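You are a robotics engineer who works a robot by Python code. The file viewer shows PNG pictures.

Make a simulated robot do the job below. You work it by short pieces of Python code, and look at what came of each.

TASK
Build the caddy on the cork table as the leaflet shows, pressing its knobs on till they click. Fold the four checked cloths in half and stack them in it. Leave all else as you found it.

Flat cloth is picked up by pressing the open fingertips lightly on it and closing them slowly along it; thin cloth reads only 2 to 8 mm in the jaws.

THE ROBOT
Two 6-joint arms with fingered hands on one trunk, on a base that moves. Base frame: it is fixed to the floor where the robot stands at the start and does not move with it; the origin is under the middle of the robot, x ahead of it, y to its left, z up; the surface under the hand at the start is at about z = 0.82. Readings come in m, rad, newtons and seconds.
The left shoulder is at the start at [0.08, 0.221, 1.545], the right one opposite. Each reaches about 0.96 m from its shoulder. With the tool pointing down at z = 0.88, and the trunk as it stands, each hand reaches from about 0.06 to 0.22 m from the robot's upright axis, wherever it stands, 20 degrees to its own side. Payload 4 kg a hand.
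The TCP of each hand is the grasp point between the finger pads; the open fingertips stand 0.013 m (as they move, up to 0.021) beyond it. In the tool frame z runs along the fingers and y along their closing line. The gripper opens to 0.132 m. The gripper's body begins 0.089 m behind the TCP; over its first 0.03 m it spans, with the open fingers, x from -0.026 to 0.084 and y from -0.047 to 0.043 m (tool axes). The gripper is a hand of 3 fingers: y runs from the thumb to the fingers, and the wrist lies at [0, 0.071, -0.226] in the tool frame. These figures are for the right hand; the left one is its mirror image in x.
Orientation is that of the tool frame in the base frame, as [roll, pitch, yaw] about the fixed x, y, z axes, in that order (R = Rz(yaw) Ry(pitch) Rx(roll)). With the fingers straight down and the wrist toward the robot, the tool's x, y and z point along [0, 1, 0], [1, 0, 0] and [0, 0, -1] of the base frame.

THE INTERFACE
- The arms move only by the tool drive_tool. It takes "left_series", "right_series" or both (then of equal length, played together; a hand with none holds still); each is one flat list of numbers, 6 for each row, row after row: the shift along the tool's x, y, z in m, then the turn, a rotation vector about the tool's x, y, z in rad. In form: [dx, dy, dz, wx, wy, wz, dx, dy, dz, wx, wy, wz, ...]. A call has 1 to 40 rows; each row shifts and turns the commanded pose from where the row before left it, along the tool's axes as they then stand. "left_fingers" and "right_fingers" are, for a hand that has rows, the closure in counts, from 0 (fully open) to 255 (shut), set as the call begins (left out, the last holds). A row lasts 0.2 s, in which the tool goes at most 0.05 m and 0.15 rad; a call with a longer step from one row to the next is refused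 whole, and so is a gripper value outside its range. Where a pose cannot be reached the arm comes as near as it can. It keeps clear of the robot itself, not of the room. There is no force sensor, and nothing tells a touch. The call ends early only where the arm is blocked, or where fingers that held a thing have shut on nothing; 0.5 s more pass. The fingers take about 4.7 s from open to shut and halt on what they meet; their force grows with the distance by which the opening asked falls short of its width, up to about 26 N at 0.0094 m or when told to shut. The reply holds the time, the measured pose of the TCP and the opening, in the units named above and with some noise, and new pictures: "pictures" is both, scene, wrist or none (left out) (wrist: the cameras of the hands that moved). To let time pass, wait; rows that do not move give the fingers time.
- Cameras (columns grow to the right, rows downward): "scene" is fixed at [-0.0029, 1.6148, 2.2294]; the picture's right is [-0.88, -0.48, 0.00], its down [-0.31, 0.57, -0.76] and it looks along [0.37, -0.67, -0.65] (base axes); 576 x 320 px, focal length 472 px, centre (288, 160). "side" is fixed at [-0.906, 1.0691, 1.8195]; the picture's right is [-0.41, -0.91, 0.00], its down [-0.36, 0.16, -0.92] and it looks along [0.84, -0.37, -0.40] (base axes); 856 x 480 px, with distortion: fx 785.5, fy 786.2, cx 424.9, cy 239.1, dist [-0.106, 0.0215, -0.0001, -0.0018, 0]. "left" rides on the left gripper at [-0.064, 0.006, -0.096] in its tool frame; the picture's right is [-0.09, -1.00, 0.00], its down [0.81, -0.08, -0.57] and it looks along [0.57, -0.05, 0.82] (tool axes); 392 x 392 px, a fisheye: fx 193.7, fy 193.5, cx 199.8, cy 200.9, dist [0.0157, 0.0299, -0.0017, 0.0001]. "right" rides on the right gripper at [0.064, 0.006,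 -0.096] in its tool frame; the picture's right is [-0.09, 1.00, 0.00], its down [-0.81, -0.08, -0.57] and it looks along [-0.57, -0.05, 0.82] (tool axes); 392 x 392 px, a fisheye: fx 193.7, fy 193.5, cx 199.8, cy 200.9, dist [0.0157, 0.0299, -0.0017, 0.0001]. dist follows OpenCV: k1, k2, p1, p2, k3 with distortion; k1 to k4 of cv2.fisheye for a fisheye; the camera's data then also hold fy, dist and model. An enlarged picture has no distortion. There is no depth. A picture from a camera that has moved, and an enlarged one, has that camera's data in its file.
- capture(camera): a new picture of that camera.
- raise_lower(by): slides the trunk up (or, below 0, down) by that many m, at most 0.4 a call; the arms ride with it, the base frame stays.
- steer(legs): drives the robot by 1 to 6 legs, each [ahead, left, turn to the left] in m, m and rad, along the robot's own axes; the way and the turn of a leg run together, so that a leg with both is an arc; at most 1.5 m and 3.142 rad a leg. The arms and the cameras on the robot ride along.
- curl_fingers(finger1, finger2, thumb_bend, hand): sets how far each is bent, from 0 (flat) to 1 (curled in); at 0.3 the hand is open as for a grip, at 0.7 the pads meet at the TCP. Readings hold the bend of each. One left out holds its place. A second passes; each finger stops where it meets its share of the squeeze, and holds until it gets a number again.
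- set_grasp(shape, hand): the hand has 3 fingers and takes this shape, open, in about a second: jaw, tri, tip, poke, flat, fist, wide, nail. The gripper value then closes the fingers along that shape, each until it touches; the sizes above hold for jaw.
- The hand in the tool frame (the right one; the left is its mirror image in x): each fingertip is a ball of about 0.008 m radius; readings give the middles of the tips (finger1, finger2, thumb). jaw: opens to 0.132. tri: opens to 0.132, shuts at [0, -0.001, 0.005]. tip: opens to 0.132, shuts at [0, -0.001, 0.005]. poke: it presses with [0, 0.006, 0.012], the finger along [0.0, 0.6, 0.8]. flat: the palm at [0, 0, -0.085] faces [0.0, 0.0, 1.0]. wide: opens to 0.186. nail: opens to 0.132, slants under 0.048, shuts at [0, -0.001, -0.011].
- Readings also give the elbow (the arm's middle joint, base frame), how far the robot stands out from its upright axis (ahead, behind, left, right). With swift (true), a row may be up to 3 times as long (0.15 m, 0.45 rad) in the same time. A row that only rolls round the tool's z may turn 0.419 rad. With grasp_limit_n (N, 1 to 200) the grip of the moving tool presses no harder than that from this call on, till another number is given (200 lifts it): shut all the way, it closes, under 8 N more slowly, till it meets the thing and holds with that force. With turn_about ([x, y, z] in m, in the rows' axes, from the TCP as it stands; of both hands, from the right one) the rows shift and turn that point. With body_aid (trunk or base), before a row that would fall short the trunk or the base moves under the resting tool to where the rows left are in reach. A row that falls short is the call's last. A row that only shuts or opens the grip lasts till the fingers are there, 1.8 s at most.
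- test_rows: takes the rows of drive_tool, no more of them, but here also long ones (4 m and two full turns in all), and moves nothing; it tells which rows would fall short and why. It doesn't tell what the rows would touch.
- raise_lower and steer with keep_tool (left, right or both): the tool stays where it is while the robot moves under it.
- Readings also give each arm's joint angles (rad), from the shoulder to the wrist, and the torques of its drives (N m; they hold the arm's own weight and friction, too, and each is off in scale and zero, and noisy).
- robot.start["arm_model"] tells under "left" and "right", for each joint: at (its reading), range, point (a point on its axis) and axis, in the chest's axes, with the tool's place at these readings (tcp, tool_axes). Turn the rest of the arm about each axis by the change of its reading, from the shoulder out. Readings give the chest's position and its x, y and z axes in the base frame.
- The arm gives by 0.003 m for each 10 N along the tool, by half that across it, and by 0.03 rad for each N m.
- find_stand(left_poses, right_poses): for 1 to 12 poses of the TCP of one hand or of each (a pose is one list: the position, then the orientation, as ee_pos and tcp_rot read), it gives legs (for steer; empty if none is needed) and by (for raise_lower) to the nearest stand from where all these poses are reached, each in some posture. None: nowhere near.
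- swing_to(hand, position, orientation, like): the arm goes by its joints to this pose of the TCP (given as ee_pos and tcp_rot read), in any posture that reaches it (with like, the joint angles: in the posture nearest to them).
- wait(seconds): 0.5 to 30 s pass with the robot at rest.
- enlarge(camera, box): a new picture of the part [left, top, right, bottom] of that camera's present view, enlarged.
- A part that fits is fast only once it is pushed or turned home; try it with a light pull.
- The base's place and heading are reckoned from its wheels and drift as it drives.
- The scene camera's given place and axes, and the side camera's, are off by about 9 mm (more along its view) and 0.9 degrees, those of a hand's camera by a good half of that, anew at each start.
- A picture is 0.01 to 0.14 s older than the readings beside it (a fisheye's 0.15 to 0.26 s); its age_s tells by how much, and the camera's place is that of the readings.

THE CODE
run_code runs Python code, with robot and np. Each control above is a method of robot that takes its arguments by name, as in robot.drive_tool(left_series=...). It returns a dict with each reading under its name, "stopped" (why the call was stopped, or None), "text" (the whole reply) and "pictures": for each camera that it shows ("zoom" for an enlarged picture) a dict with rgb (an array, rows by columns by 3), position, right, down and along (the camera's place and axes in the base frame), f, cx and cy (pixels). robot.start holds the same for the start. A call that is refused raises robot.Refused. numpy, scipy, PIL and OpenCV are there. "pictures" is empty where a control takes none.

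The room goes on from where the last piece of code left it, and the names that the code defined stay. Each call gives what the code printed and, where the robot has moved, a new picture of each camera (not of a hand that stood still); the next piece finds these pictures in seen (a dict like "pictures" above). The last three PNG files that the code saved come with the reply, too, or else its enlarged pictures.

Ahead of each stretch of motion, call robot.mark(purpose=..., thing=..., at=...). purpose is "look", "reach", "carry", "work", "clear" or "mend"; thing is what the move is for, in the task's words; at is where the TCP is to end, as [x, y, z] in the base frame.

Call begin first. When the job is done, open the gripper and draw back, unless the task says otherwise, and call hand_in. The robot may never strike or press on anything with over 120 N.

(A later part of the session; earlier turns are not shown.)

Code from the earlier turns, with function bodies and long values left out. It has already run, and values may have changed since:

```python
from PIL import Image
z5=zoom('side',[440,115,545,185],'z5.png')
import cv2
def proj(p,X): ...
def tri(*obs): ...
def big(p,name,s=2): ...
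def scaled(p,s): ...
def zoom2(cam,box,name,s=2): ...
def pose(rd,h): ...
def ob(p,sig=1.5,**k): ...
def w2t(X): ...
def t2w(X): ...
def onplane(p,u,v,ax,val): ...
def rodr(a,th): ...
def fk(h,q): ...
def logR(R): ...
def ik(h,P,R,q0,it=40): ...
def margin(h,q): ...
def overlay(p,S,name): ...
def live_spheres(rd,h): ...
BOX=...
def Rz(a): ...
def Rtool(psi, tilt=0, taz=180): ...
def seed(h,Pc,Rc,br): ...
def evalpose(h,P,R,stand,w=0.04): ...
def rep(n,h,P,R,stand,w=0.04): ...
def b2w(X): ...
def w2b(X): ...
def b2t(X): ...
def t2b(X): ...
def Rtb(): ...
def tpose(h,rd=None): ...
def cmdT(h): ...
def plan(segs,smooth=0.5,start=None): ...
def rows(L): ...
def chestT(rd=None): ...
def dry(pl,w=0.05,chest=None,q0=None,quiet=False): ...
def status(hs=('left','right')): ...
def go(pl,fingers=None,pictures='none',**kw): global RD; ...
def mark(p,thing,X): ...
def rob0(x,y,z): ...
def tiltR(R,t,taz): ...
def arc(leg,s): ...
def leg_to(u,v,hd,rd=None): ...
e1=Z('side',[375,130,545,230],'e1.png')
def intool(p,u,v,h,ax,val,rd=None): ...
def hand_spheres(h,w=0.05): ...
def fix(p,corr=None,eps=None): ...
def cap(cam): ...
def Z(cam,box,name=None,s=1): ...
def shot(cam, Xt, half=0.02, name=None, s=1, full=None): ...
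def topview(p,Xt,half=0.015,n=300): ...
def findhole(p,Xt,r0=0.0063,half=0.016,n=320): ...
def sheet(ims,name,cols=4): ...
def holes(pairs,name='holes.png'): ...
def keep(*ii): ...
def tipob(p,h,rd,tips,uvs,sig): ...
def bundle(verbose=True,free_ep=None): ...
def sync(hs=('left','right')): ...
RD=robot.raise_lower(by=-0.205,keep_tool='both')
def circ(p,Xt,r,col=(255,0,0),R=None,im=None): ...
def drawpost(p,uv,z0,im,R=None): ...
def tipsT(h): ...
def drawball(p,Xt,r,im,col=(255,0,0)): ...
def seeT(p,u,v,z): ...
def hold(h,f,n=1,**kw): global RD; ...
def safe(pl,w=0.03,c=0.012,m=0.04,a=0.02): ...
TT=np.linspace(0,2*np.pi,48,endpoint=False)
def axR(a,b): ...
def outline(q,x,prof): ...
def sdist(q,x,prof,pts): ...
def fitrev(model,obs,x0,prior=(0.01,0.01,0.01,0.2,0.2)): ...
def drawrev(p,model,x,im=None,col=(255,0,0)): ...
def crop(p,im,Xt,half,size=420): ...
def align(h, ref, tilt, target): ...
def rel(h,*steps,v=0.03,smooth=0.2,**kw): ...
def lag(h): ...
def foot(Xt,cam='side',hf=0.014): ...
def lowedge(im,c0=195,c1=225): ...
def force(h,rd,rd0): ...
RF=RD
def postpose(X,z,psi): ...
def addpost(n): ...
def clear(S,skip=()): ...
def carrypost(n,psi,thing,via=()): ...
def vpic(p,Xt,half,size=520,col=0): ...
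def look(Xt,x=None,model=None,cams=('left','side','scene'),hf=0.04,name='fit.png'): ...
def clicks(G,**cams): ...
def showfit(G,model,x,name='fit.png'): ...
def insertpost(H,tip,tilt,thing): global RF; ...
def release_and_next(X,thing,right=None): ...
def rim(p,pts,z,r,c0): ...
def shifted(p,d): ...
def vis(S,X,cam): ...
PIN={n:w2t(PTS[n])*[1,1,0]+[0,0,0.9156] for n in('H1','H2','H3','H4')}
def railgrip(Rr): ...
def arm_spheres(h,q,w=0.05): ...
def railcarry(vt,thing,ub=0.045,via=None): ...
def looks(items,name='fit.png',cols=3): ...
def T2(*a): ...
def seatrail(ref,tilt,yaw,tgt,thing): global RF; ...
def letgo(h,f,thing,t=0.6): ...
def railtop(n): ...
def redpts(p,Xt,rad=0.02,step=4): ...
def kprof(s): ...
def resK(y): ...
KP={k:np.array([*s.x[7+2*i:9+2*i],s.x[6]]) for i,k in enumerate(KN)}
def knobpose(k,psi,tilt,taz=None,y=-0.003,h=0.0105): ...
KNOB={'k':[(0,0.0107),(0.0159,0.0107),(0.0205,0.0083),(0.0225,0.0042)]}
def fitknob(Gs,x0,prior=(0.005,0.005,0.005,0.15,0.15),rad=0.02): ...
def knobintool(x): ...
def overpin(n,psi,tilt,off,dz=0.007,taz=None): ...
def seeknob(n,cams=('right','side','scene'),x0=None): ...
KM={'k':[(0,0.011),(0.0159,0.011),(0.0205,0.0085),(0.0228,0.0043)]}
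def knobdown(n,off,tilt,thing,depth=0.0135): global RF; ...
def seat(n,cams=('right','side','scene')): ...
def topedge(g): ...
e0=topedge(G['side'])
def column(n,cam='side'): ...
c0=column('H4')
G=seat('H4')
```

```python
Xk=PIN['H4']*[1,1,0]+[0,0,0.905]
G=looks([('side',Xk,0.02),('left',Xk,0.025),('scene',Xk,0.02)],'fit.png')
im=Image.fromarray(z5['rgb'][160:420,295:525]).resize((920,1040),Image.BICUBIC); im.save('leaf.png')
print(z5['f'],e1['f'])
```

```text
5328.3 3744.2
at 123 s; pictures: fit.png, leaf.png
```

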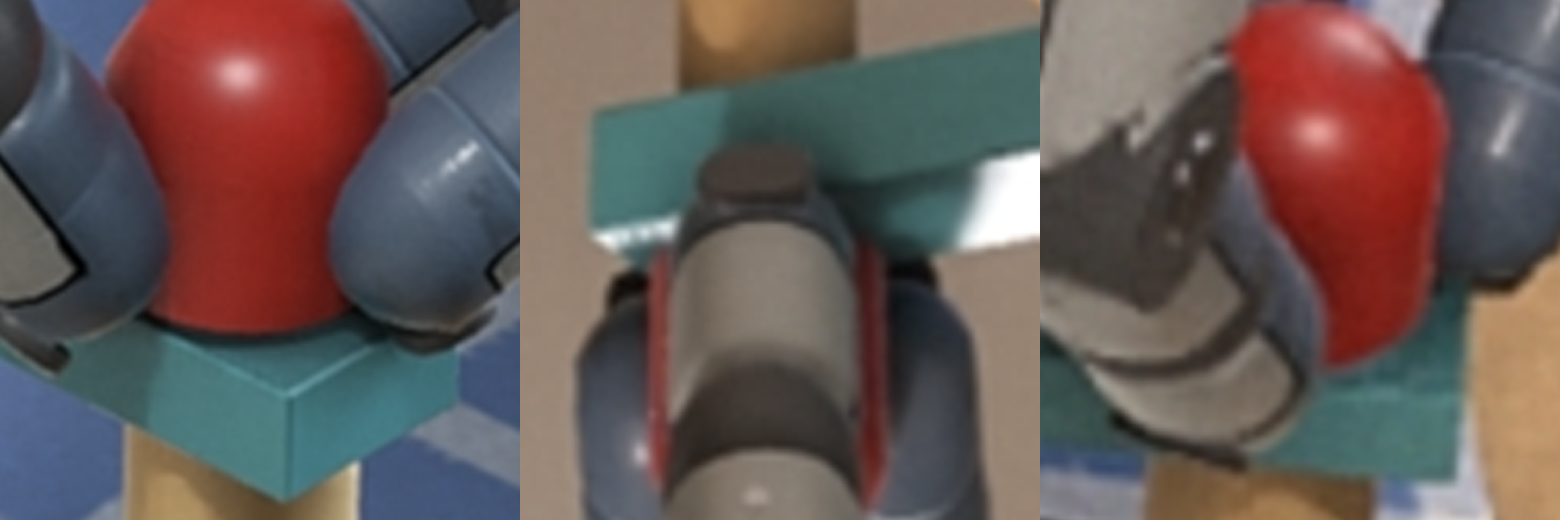

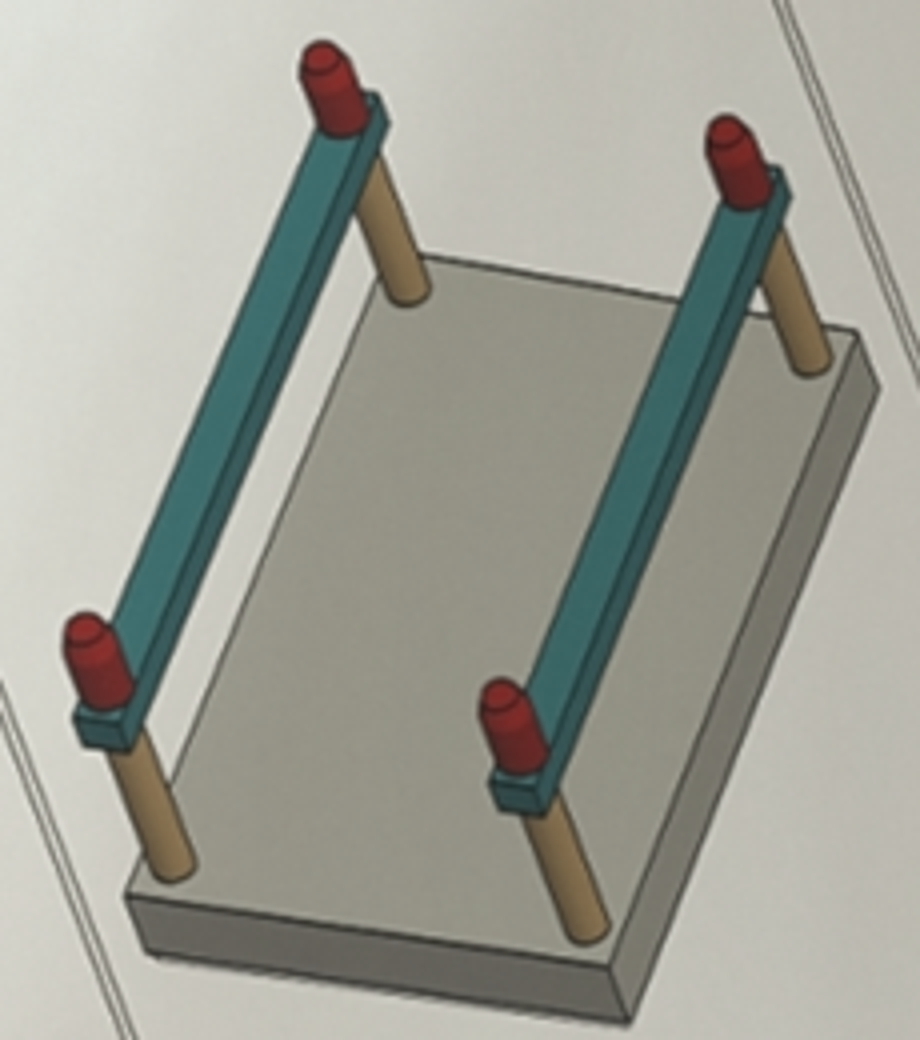

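```python
LP=[((-.105,-.167,0),(126,892)),((-.105,-.167,-.022),(147,954)),((.105,-.167,0),(609,967)),((.105,-.167,-.022),(630,1025)),((.105,.167,0),(857,331)),((.105,.167,-.022),(880,388)),
((.08,-.165,.06),(490,777)),((.1,-.165,.06),(537,786)),((.08,-.165,.05),(500,808)),((.1,-.165,.05),(545,815)),((-.1,-.165,.06),(75,712)),((-.08,-.165,.06),(122,722)),((-.1,-.165,.05),(85,742)),((-.08,-.165,.05),(131,750)),
((.1,.165,.06),(780,170)),((.1,.165,.05),(790,198)),((-.08,.165,.06),(378,95)),((-.08,.165,.05),(389,124))]
A=[];b=[]
for X,(u,v) in LP:
    A.append([*X,1,0,0,0,0,*(-u*np.array(X))]); b.append(u); A.append([0,0,0,0,*X,1,*(-v*np.array(X))]); b.append(v)
Pm=np.r_[np.linalg.lstsq(np.array(A),np.array(b),rcond=None)[0],1].reshape(3,4)
def lp(X): y=np.c_[X,np.ones(len(X))]@Pm.T; return y[:,:2]/y[:,2:]
print(np.round(lp(np.array([x for x,_ in LP]))-np.array([u for _,u in LP]),1).ravel())
L=np.array(Image.open('leaf.png')); ims=[]
for cx_,cy_ in((.09,-.15),(-.09,-.15),(.09,.15),(-.09,.15)):
    c0_=lp(np.array([[cx_,cy_,.065]]))[0]; s_=3; M=np.array([[s_,0,195-s_*c0_[0]],[0,s_,210-s_*c0_[1]]]); im=cv2.warpAffine(L,M,(390,390),flags=cv2.INTER_CUBIC)
    for z,col in((0.06,(0,255,0)),(0.062,(255,255,0))):
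        uv=lp(np.c_[cx_+0.011*np.cos(TT),cy_+0.011*np.sin(TT),z+0*TT])*s_+M[:,2]; cv2.polylines(im,[np.round(uv*16).astype(np.int32)],True,col,1,cv2.LINE_AA,4)
    ims.append(im)
sheet(ims,'fit.png',4)
```

```text
[-2.5 -2.2 -0.7  0.3 -0.2 -3.7  2.6  1.7 -0.7 -0.4  0.2  2.9 -0.3  2.3 -2.   0.4  0.3 -0.3  0.6 -0.2  0.3  1.9  0.  -0.7  0.5  0.7  1.3 -0.  -0.7 -0.7 -0.
 -1.7  1.   0.8  0.3 -0.9]
at 123 s; pictures: fit.png
```

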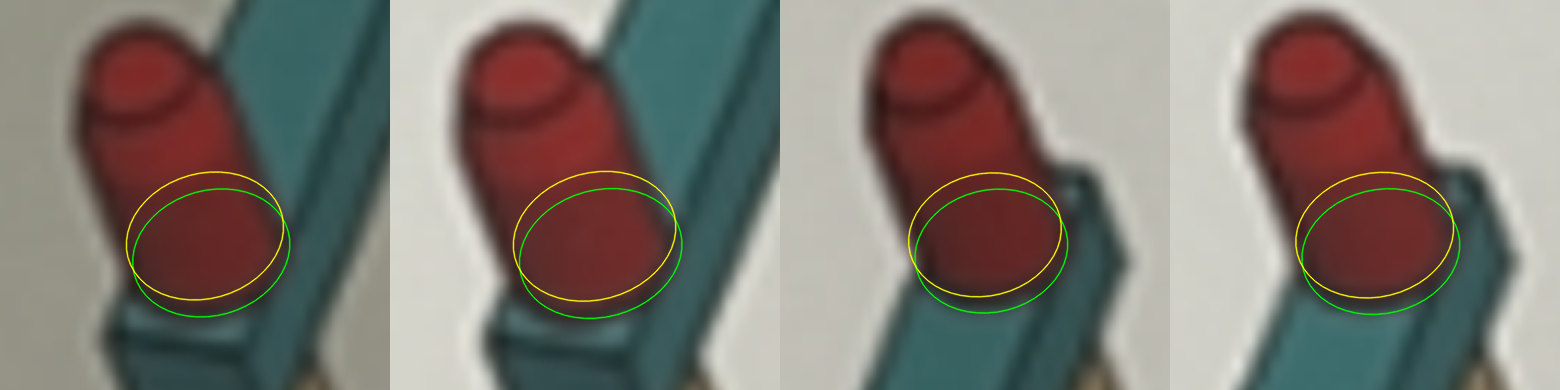

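```python
c0=column('H4')
mark('work','first knob (light pull)',cmdT('right')[0]+[0,0,0.0235])
rel('right',[-0.0003,0,0.0235],v=0.035); print(RD['right_fingertips'],force('right',RD,RF))
sheet([c0,column('H4'),column('H4','scene')],'fit.png',3)
```

```text
right T [-0.1489 -0.0871  0.9221] off cmd mm [2.6 0.8 0.1] deg [-0.22 -0.28 -0.37] w 0.0156 tq [-1.16, 7.52, -0.39, 4.97, 0.3, 0.7, 0.08]
[[0.0122, 0.011, 0.0033], [-0.0123, 0.0106, 0.0039], [-0.0003, -0.0145, 0.0027]] [-1.1 -1.6]
at 124 s; pictures: scene, right, side, fit.png
```

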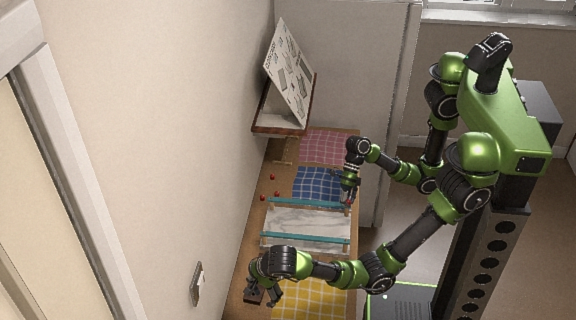

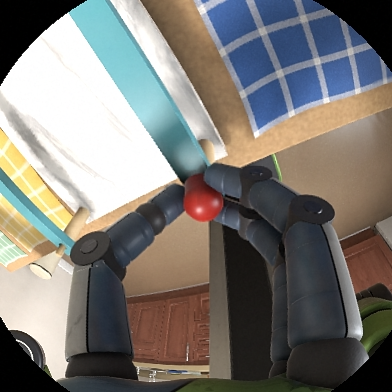

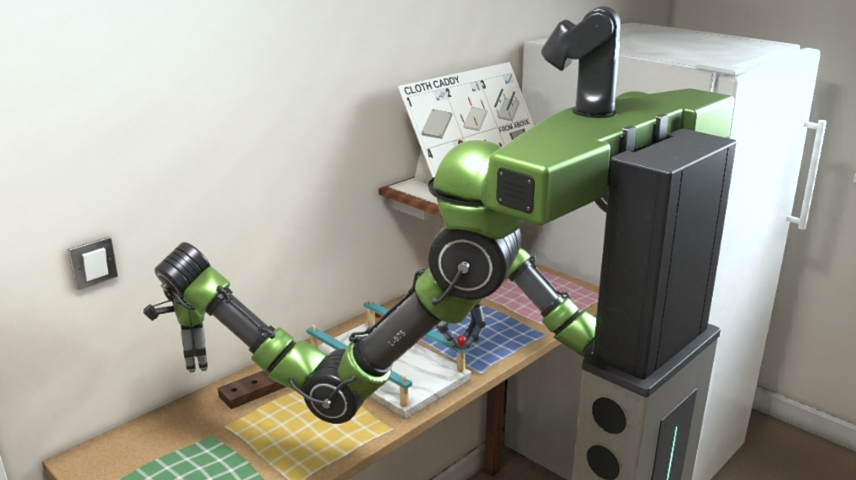

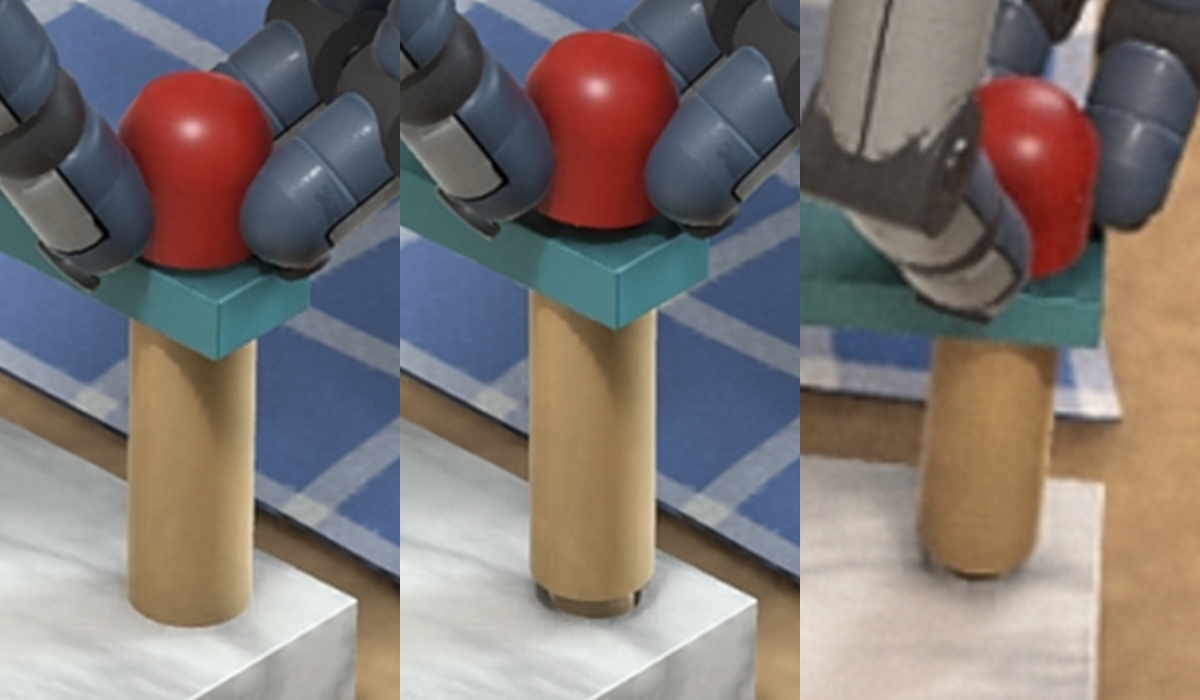

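```python
c1_=column('H4'); RD=robot.wait(seconds=3); c2_=column('H4')
sheet([c1_,c2_,np.clip(np.abs(c1_.astype(int)-c2_)*5,0,255).astype(np.uint8)],'fit.png',3)
```

```text
at 127 s; pictures: scene, side, fit.png
```

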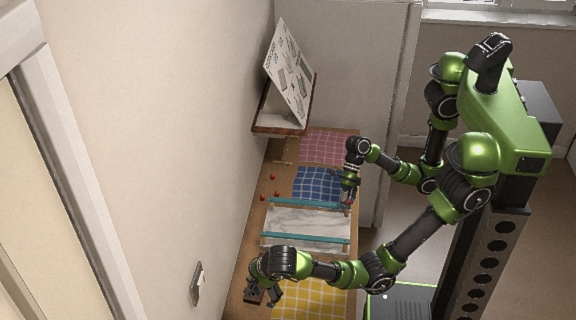

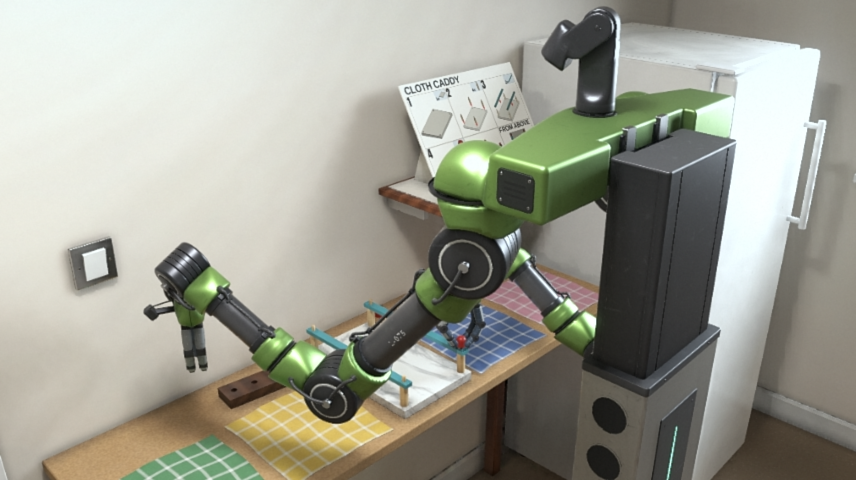

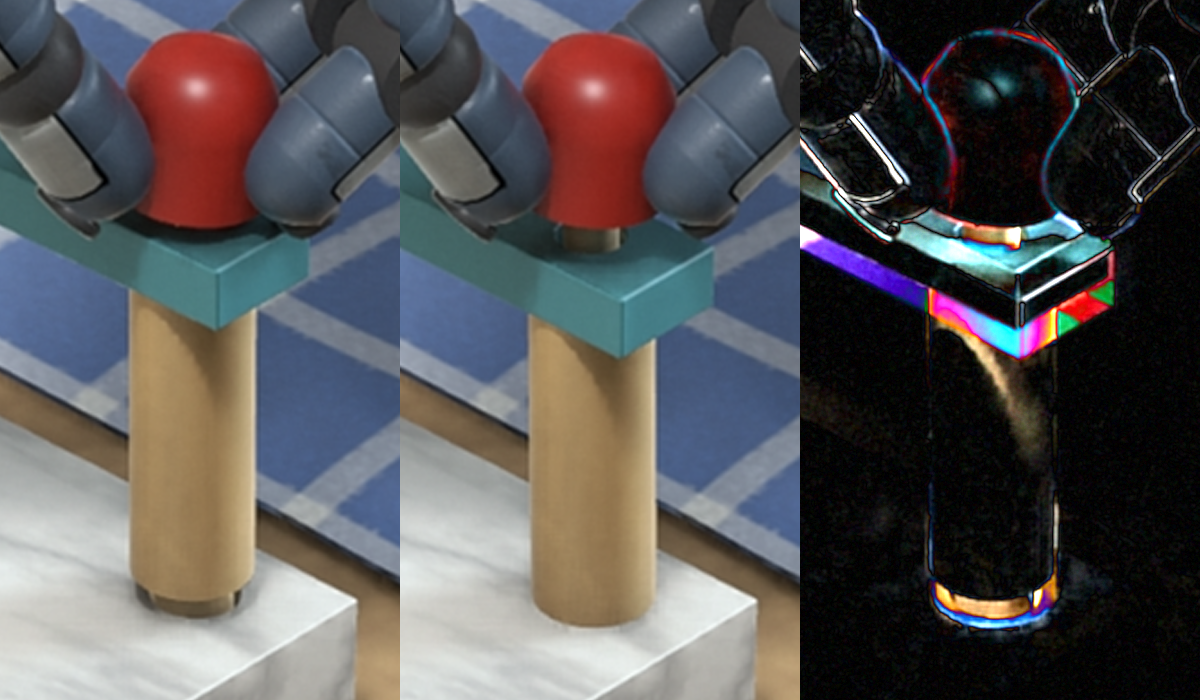

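```python
mark('work','first knob',cmdT('right')[0]+[0,0,0.018])
rel('right',[-0.0003,-0.0004,0.0065],[0,0,-0.0155],v=0.02); print(force('right',RD,RF))
letgo('right',200,'first knob',t=0.5)
G=seat('H4',cams=('side','scene')); print(topedge(G['side'])); free0=G['side']['rgb']
Pn,Rn=cmdT('right'); mark('work','first knob',Pn+[0,0,0.024])
go(plan([dict(right=([Pn[0],Pn[1],0.941],None),v=0.06)],0.2))
hold('right',255)
G=looks([('right',PIN['H4']+[0,0,0.012],0.03),('side',PIN['H4']+[0,0,0.005],0.03),('scene',PIN['H4']+[0,0,0.005],0.03)],'pre.png')
print(tipsT('right')-PIN['H4'])
```

```text
right T [-0.1492 -0.0877  0.915 ] off cmd mm [2.6 0.6 2. ] deg [-0.15 -0.43 -0.38] w 0.0146 tq [-1.51, 5.65, -0.29, 3.33, 0.09, 0.56, 0.08]
[4.8 3.4]
right T [-0.1497 -0.0874  0.9162] off cmd mm [2.1 0.9 1.5] deg [-0.24 -0.33 -0.37] w 0.0296 tq [-1.36, 5.53, -0.28, 3.38, -0.14, 0.28, 0.05]
(np.float64(9.423076923076923), np.float64(30.96153846153846))
right T [-0.1495 -0.0877  0.9405] off cmd mm [ 2.3  0.6 -0.5] deg [-0.13 -0.37 -0.38] w 0.0278 tq [-1.18, 7.8, -0.17, 4.89, 0.26, 0.56, 0.16]
right T [-0.1494 -0.0878  0.9407] off cmd mm [ 2.4  0.6 -0.3] deg [-0.22 -0.28 -0.37] w 0.0 tq [-1.26, 7.63, -0.26, 4.51, 0.21, 0.51, 0.17]
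[[0.012, 0.0035, 0.0044], [-0.0114, 0.005, 0.0051], [-0.0002, -0.0032, 0.0034]] [0.71, 0.71, 0.7] 133.9
[[ 0.0105 -0.0063  0.0196]
 [-0.0117  0.0012  0.02  ]
 [ 0.0018  0.0045  0.0214]]
at 134 s; pictures: scene, right, side, fit.png, pre.png
```

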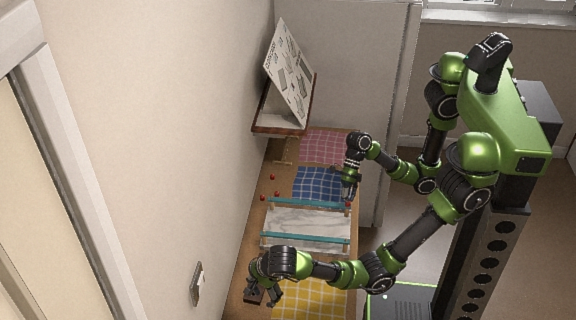

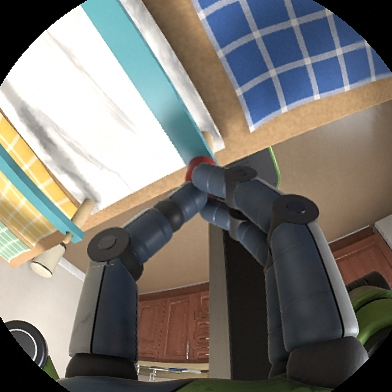

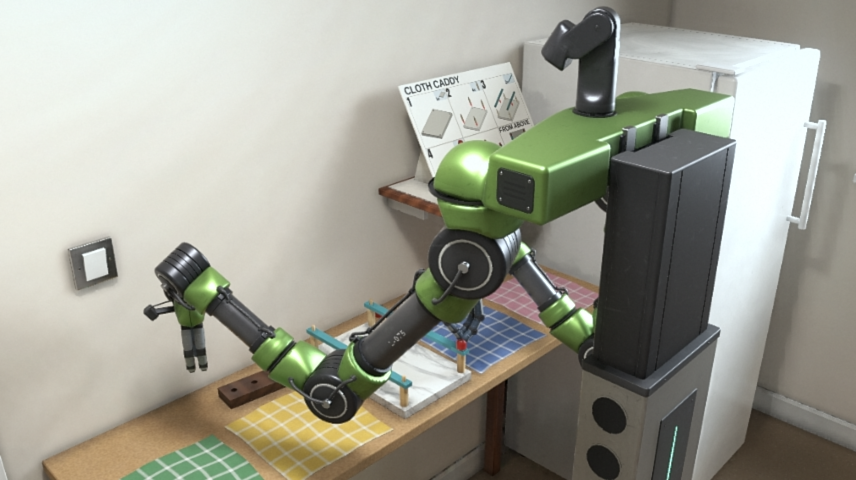

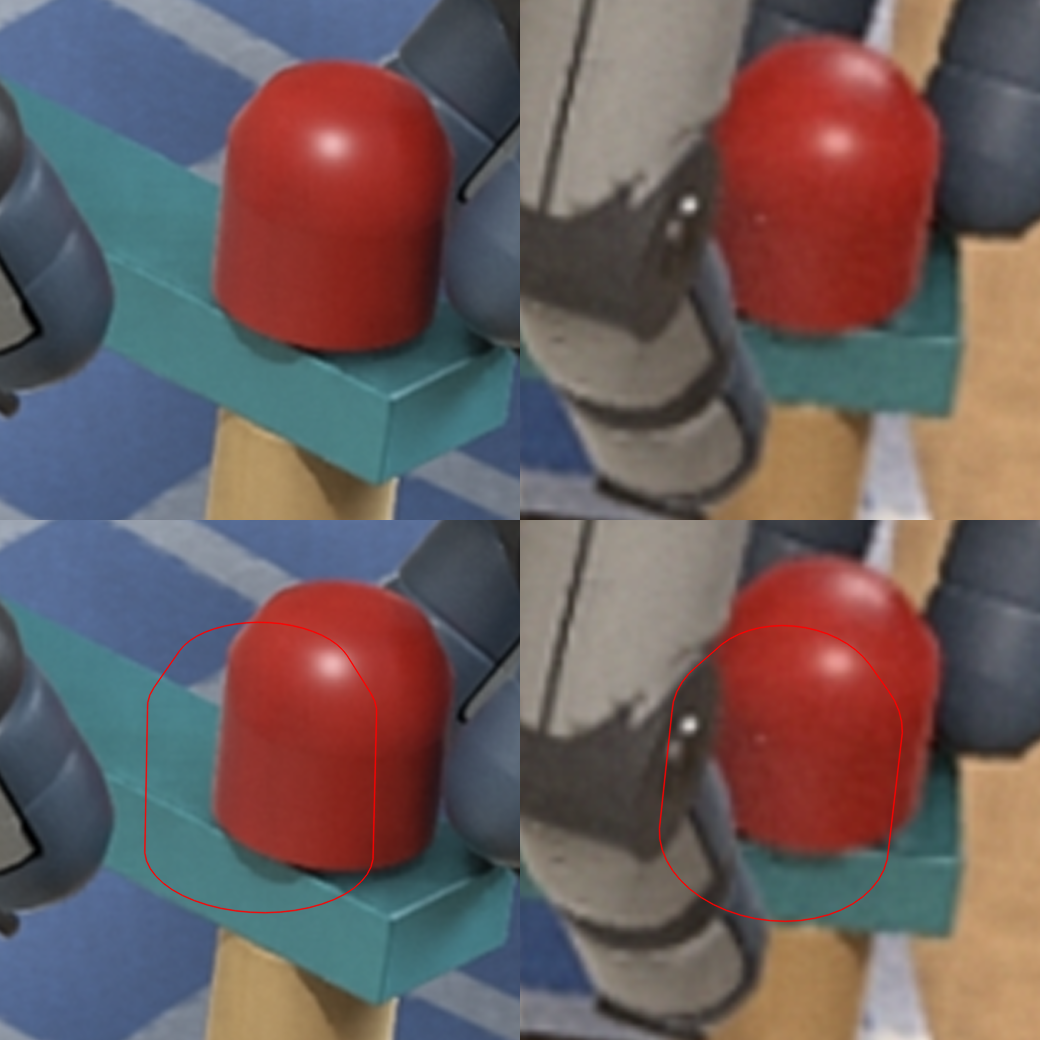

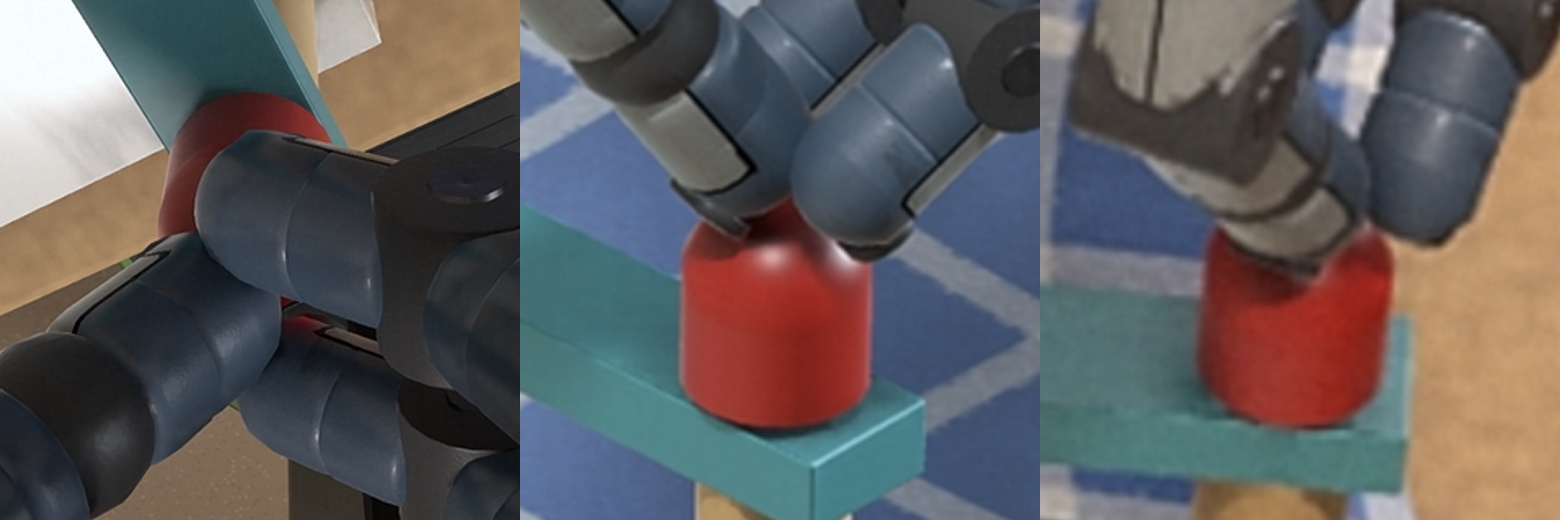

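```python
x=fitrev(KM,[(G[1],dict(k=[(u-520,v) for u,v in[(681,270),(681,380),(872,280),(870,385),(775,427),(710,413),(842,413)]])),(G[2],dict(k=[(u-1040,v) for u,v in[(1203,260),(1197,350),(1395,270),(1385,365),(1295,428),(1230,409),(1355,412)]]))],np.r_[PIN['H4'][:2],0.905,0,0])
print(x[:3],np.degrees(x[3:]))
top=x[:3]+axR(*x[3:])[:,2]*0.0228; th=tipsT('right')[2]; P,R=tpose('right')
d=top+R[:,1]*0.001-th; d[2]=0; print('shift',d)
G=seat('H4',cams=('side','scene')); ef=topedge(G['side']); ims=[G['side']['rgb']]; RF=RD
mark('work','first knob',cmdT('right')[0]+d-[0,0,0.004])
rel('right',d+[0,0,0.0005],[0,0,-0.014],v=0.02); print(RD['right_fingertips'],force('right',RD,RF))
G=seat('H4',cams=('side','scene')); print(ef,topedge(G['side'])); sheet(ims+[G['side']['rgb'],G['scene']['rgb']],'fit.png',3)
```

```text
rms mm 0.1
[-0.1505 -0.0884  0.9054] [0.2556 1.2223]
shift [-0.0019 -0.0049  0.    ]
right T [-0.1503 -0.0913  0.9361] off cmd mm [3.4 1.9 8.6] deg [ 0.02 -0.62 -0.28] w 0.0 tq [-1.4, -0.36, -0.28, -2.6, -1.11, -1.13, 0.15]
[[0.0126, 0.0014, 0.0034], [-0.0117, 0.0033, 0.0036], [0.0004, 0.0029, -0.0015]] [25.2 22.4]
(np.float64(15.576923076923077), np.float64(35.76923076923077)) (np.float64(13.942307692307692), np.float64(32.40384615384615))
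at 136 s; pictures: scene, right, side, fit.png
```

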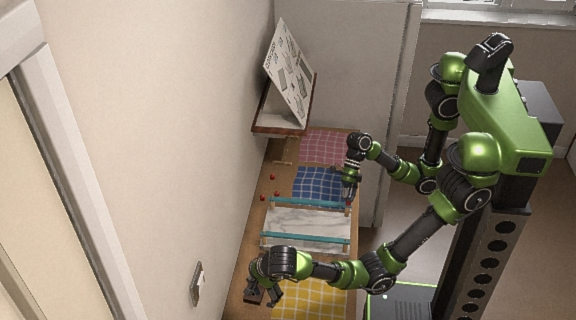

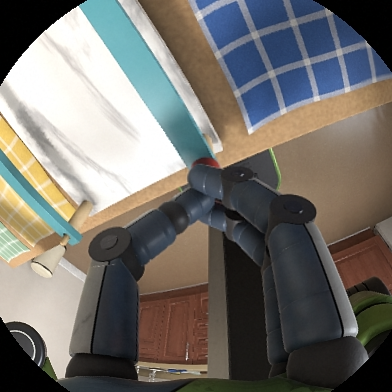

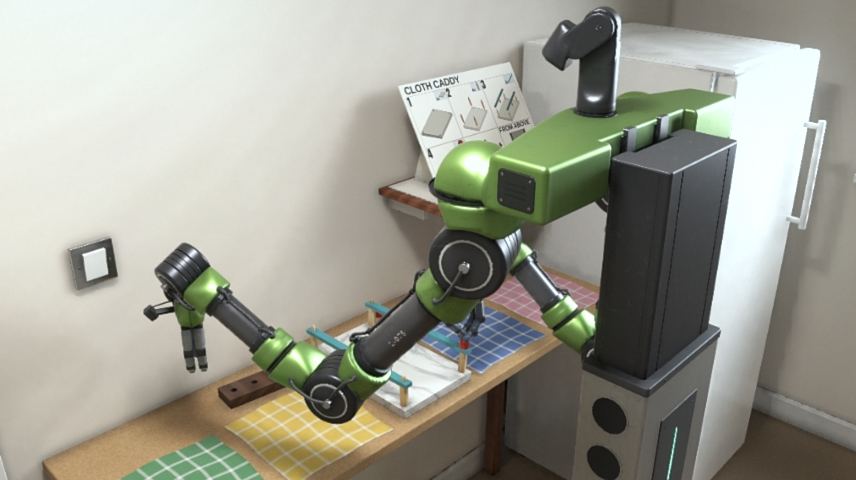

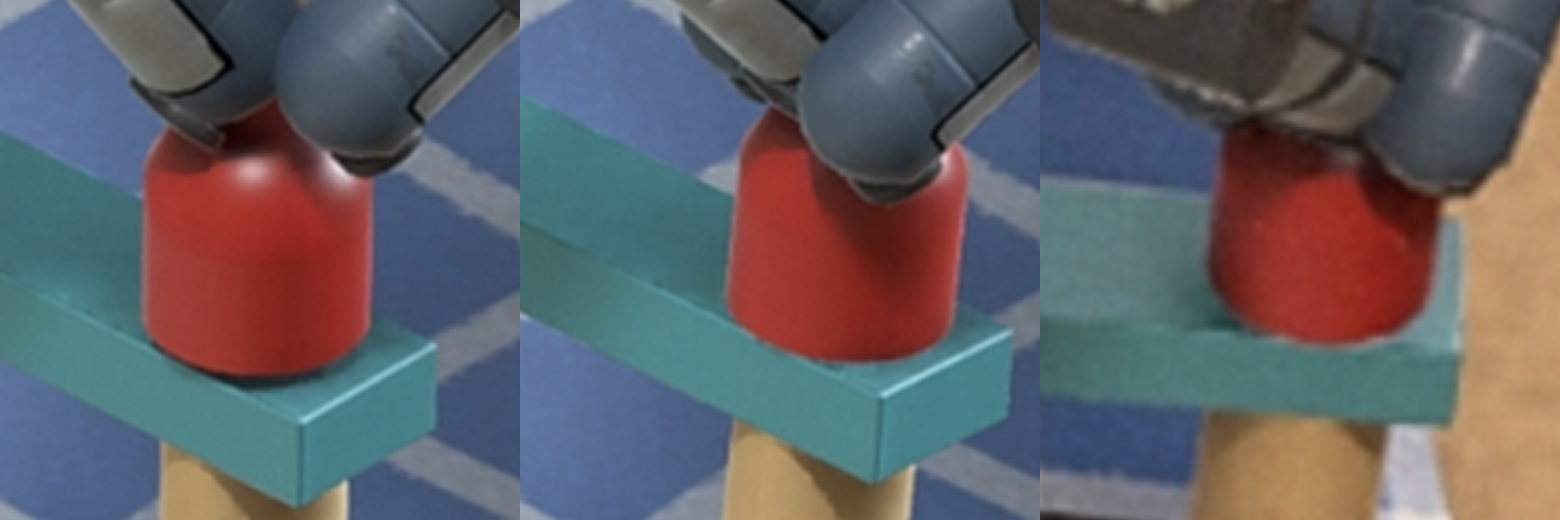

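```python
Pn,Rn=cmdT('right'); mark('clear','first knob',Pn+[0,0,0.016])
rel('right',[0,0,0.016],v=0.03); print(RD['right_fingertips'])
G=seat('H4',cams=('side','scene')); sheet(ims+[G['side']['rgb'],G['scene']['rgb']],'fit.png',3)
```

```text
right T [-0.1513 -0.0918  0.9436] off cmd mm [2.5 1.4 0.1] deg [-0.16  0.01 -0.37] w 0.0 tq [-1.49, 7.8, -0.17, 4.21, 0.22, 0.57, 0.15]
[[0.0121, 0.0007, 0.0038], [-0.0117, 0.0033, 0.0036], [0.0002, 0.0012, -0.0004]]
at 137 s; pictures: scene, right, side, fit.png
```

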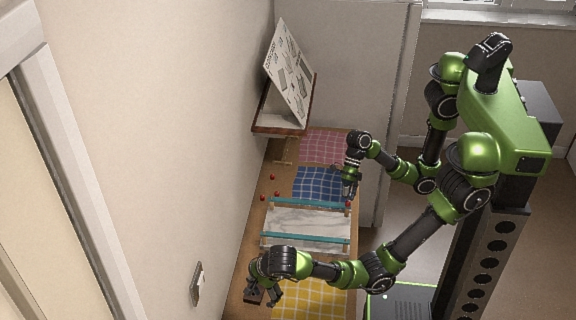

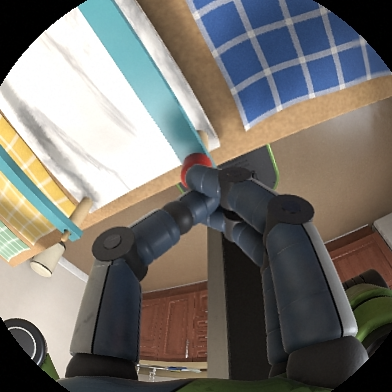

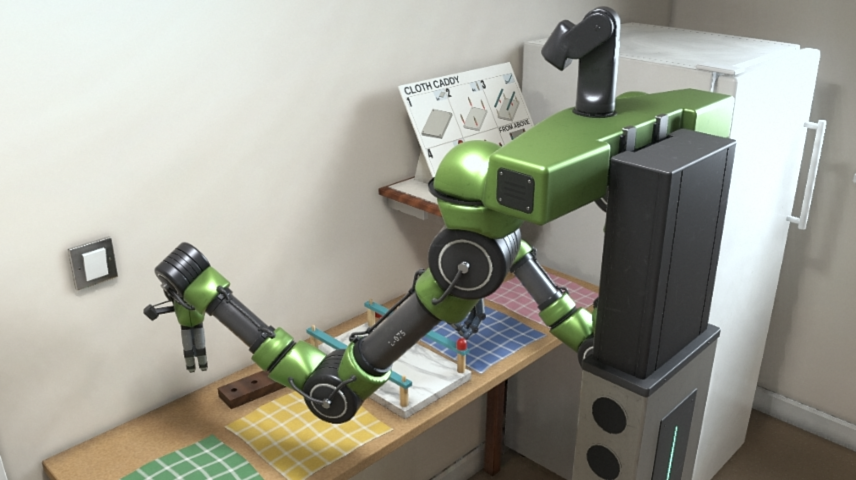

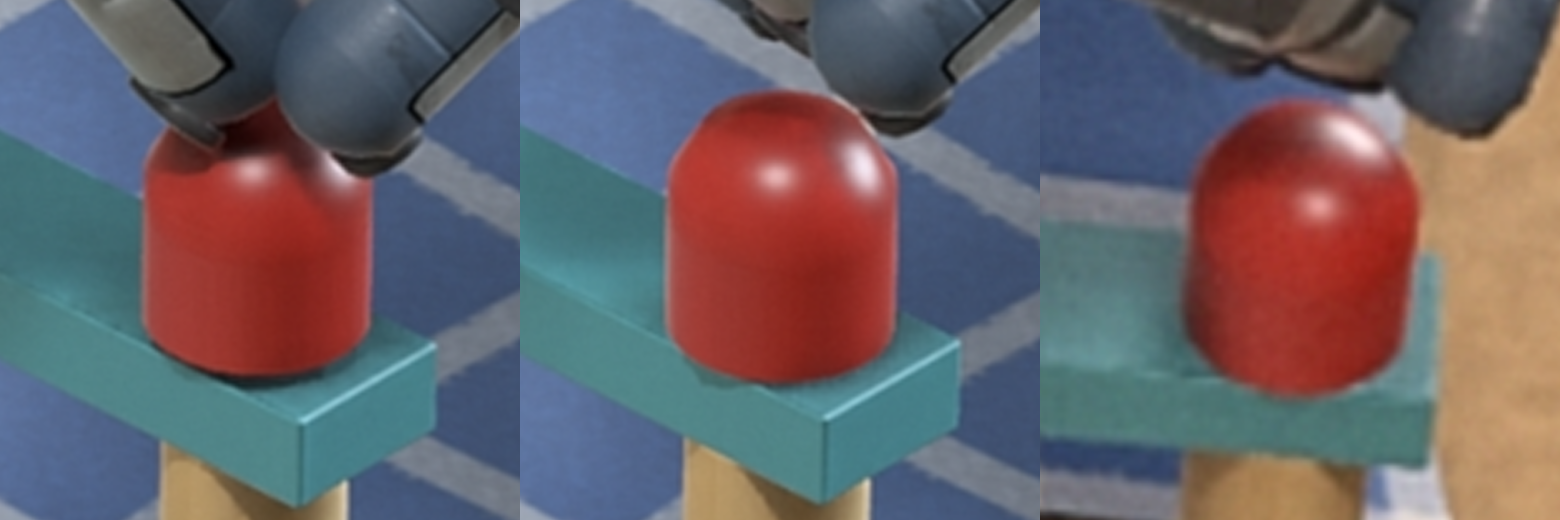

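```python
hold('right',196)
P,R=tpose('right'); Pn,Rn=cmdT('right'); tg=np.array([-0.1507,-0.0887,0.9042+0.0115])-R@[0,0.0022,0.004]; d=tg-P
mark('work','first knob (light pull)',tg)
rel('right',[d[0],d[1],-0.003],[0,0,d[2]+0.003],v=0.04)
hold('right',255); c0=column('H4')
rel('right',[0,0,0.005],v=0.02); c1_=column('H4'); RD=robot.wait(seconds=3); c2_=column('H4')
sheet([c0,c1_,c2_],'fit.png',3)
```

```text
right T [-0.1513 -0.0918  0.9435] off cmd mm [2.5 1.4 0. ] deg [-0.16  0.01 -0.37] w 0.0298 tq [-1.16, 7.27, -0.2, 4.55, 0.22, 0.64, 0.12]
[[0.012, 0.0249, 0.0042], [-0.0117, 0.0241, 0.0066], [-0.0005, -0.0249, 0.0051]] [0.61, 0.6, 0.61] 138.8
right T [-0.1499 -0.0873  0.9198] off cmd mm [2.2 1.  0. ] deg [-0.16  0.01 -0.37] w 0.0302 tq [-0.75, 6.4, -0.34, 4.64, 0.32, 0.71, 0.07]
right T [-0.1494 -0.0873  0.9196] off cmd mm [ 2.8  1.  -0.2] deg [-0.37  0.1  -0.36] w 0.0136 tq [-1.83, 7.85, -0.23, 4.96, 0.41, 0.83, 0.16]
[[0.0117, 0.0152, 0.0049], [-0.0122, 0.0137, 0.0043], [0.0002, -0.0122, 0.0027]] [0.66, 0.67, 0.66] 142.5
right T [-0.1493 -0.0865  0.9241] off cmd mm [ 2.9  1.8 -0.7] deg [-0.37  0.1  -0.36] w 0.0136 tq [-1.73, 8.04, -0.21, 5.43, 0.58, 0.8, 0.21]
at 146 s; pictures: scene, right, side, fit.png
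```

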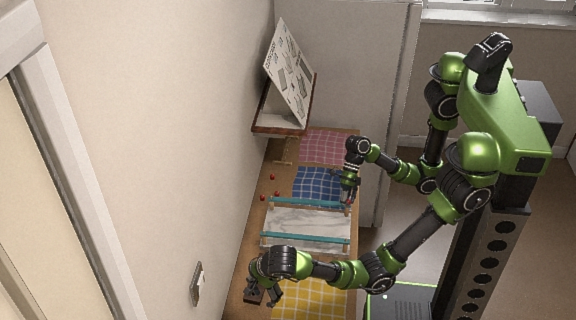

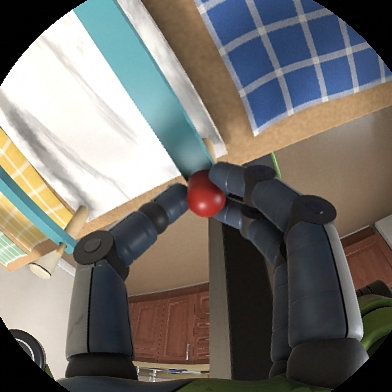

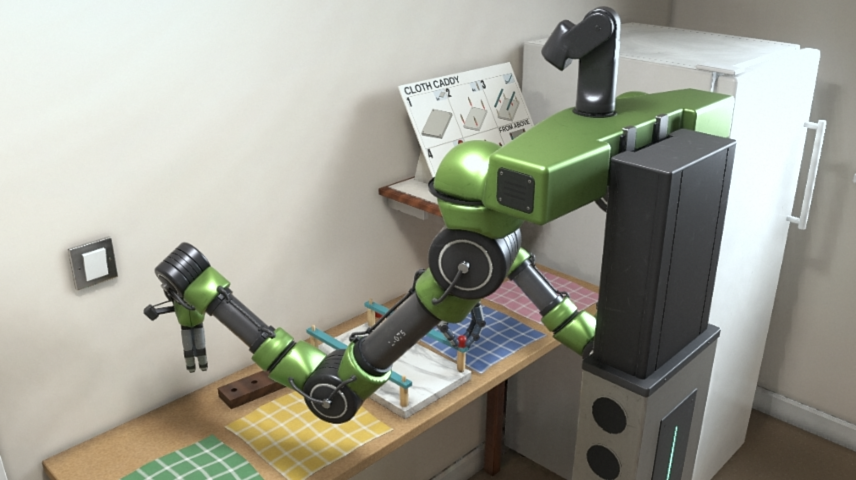

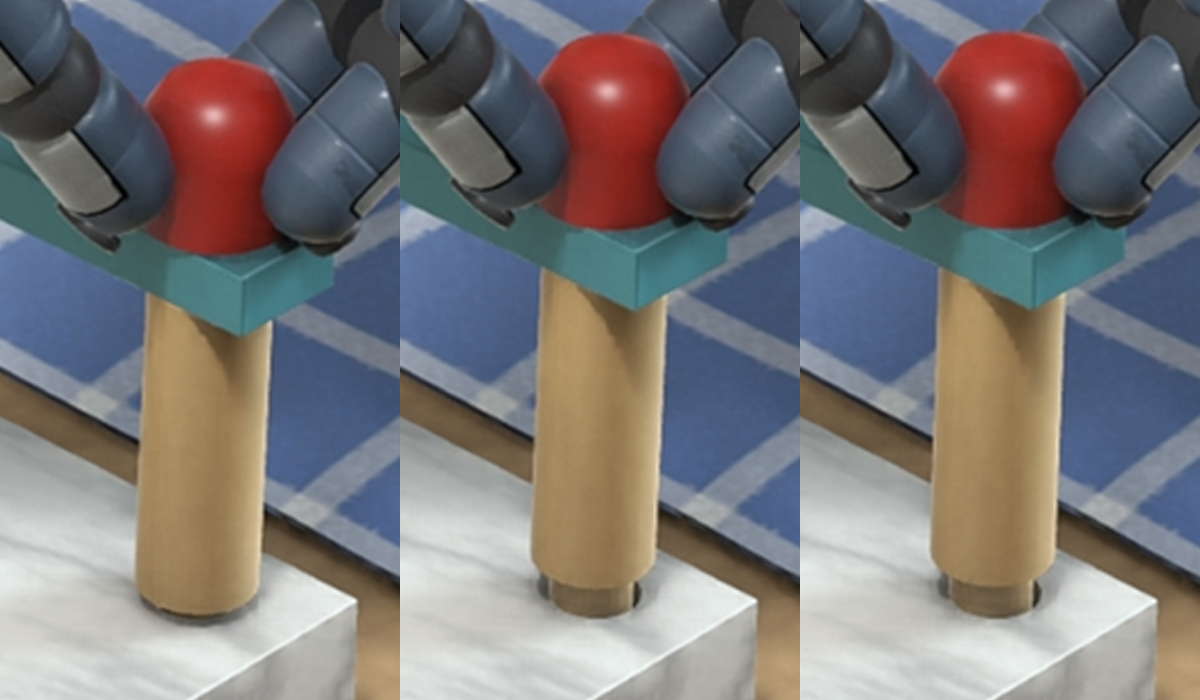

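```python
mark('work','first knob',cmdT('right')[0]-[0,0,0.007])
rel('right',[0,0,-0.008],v=0.025); print(force('right',RD,RF))
def unhand(thing,f=199):
    Pn,Rn=cmdT('right'); up=max(0,lag('right')[2]); mark('clear',thing,Pn+[0,0,0.03])
    go(plan([dict(right=(Pn+[0,0,up],None),t=0.2),dict(right=(None,None),t=0.45),dict(right=(Pn+[0,0,up+0.003],None),t=0.3)],0.05),fingers={'right':f})
unhand('first knob')
def addknob(n): BOX['post'+n]=([PIN[n][0]-0.012,PIN[n][1]-0.012,0.84],[PIN[n][0]+0.012,PIN[n][1]+0.012,0.928])
addknob('H4')
Pg,Rg=knobpose('K4',-146,4.5,taz=-165,y=0.0015,h=0.0135); Pg=Pg-[0.0008,-0.0008,0.0006]; Pn,Rn=cmdT('right'); print(Pg)
segs=[dict(right=([Pn[0],Pn[1],0.946],None),v=0.1),dict(right=([-0.12,-0.135,0.948],Rtool(-118,0))),
      dict(right=([0.03,-0.27,0.89],Rtool(-143,13,180))),dict(right=(Pg+[-0.045,0,0.033],Rtool(-146,16,180))),
      dict(right=(Pg+[-0.002,0,0.027],Rtool(-146,14,185)),v=0.1),dict(right=(Pg+[0,0,0.012],Rtool(-146,8,190)),v=0.05,w=0.3),dict(right=(Pg,Rg),v=0.04,w=0.25)]
pl=plan(segs,0.4); mark('reach','second knob',Pg)
if RD['right_width']>0.026 and safe(pl,0.03,c=0.003,m=0.03):
    go(pl); G=look(KP['K4']+[0,0,0.012],np.r_[KP['K4'],0,0],KNOB,cams=('right','scene'),hf=0.04)
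    x=fitknob([G['right']],np.r_[KP['K4'],0,0],(0.005,0.005,0.0002,0.003,0.003)); print(x,knobintool(x))
    sheet([column('H4'),column('H4','scene')],'pre.png',2)
```

```text
right T [-0.1493 -0.0864  0.9171] off cmd mm [2.8 1.9 0.3] deg [-0.31 -0.05 -0.36] w 0.0128 tq [-1.91, 6.97, -0.38, 4.15, 0.33, 0.77, 0.14]
[2.1 1.1]
right T [-0.1494 -0.0865  0.9197] off cmd mm [ 2.7  1.9 -0.4] deg [-0.16  0.01 -0.37] w 0.031 tq [-0.76, 7.52, -0.4, 5.16, 0.34, 0.54, 0.09]
[ 0.1807 -0.2936  0.8381]
right rows 18 margin (0.16, 'j', 6, 3) clear (0.005, 'wall', 15, 17) err 0 dq 0.14 end [ 0.21  0.54  1.2   0.55 -1.19  2.27]
between arms (0.289, 54, 15, 1)
right T [ 0.1826 -0.2935  0.8391] off cmd mm [1.9 0.1 1. ] deg [-0.25 -0.19 -0.24] w 0.031 tq [-1.48, 20.55, -0.24, 5.66, 0.16, 0.56, 0.14]
[ 0.181  -0.2952  0.8211 -0.     -0.    ] (array([-0.0001,  0.0036,  0.0178]), array([ 1.7725, -4.2712]))
at 154 s; pictures: scene, right, side, fit.png, pre.png
```

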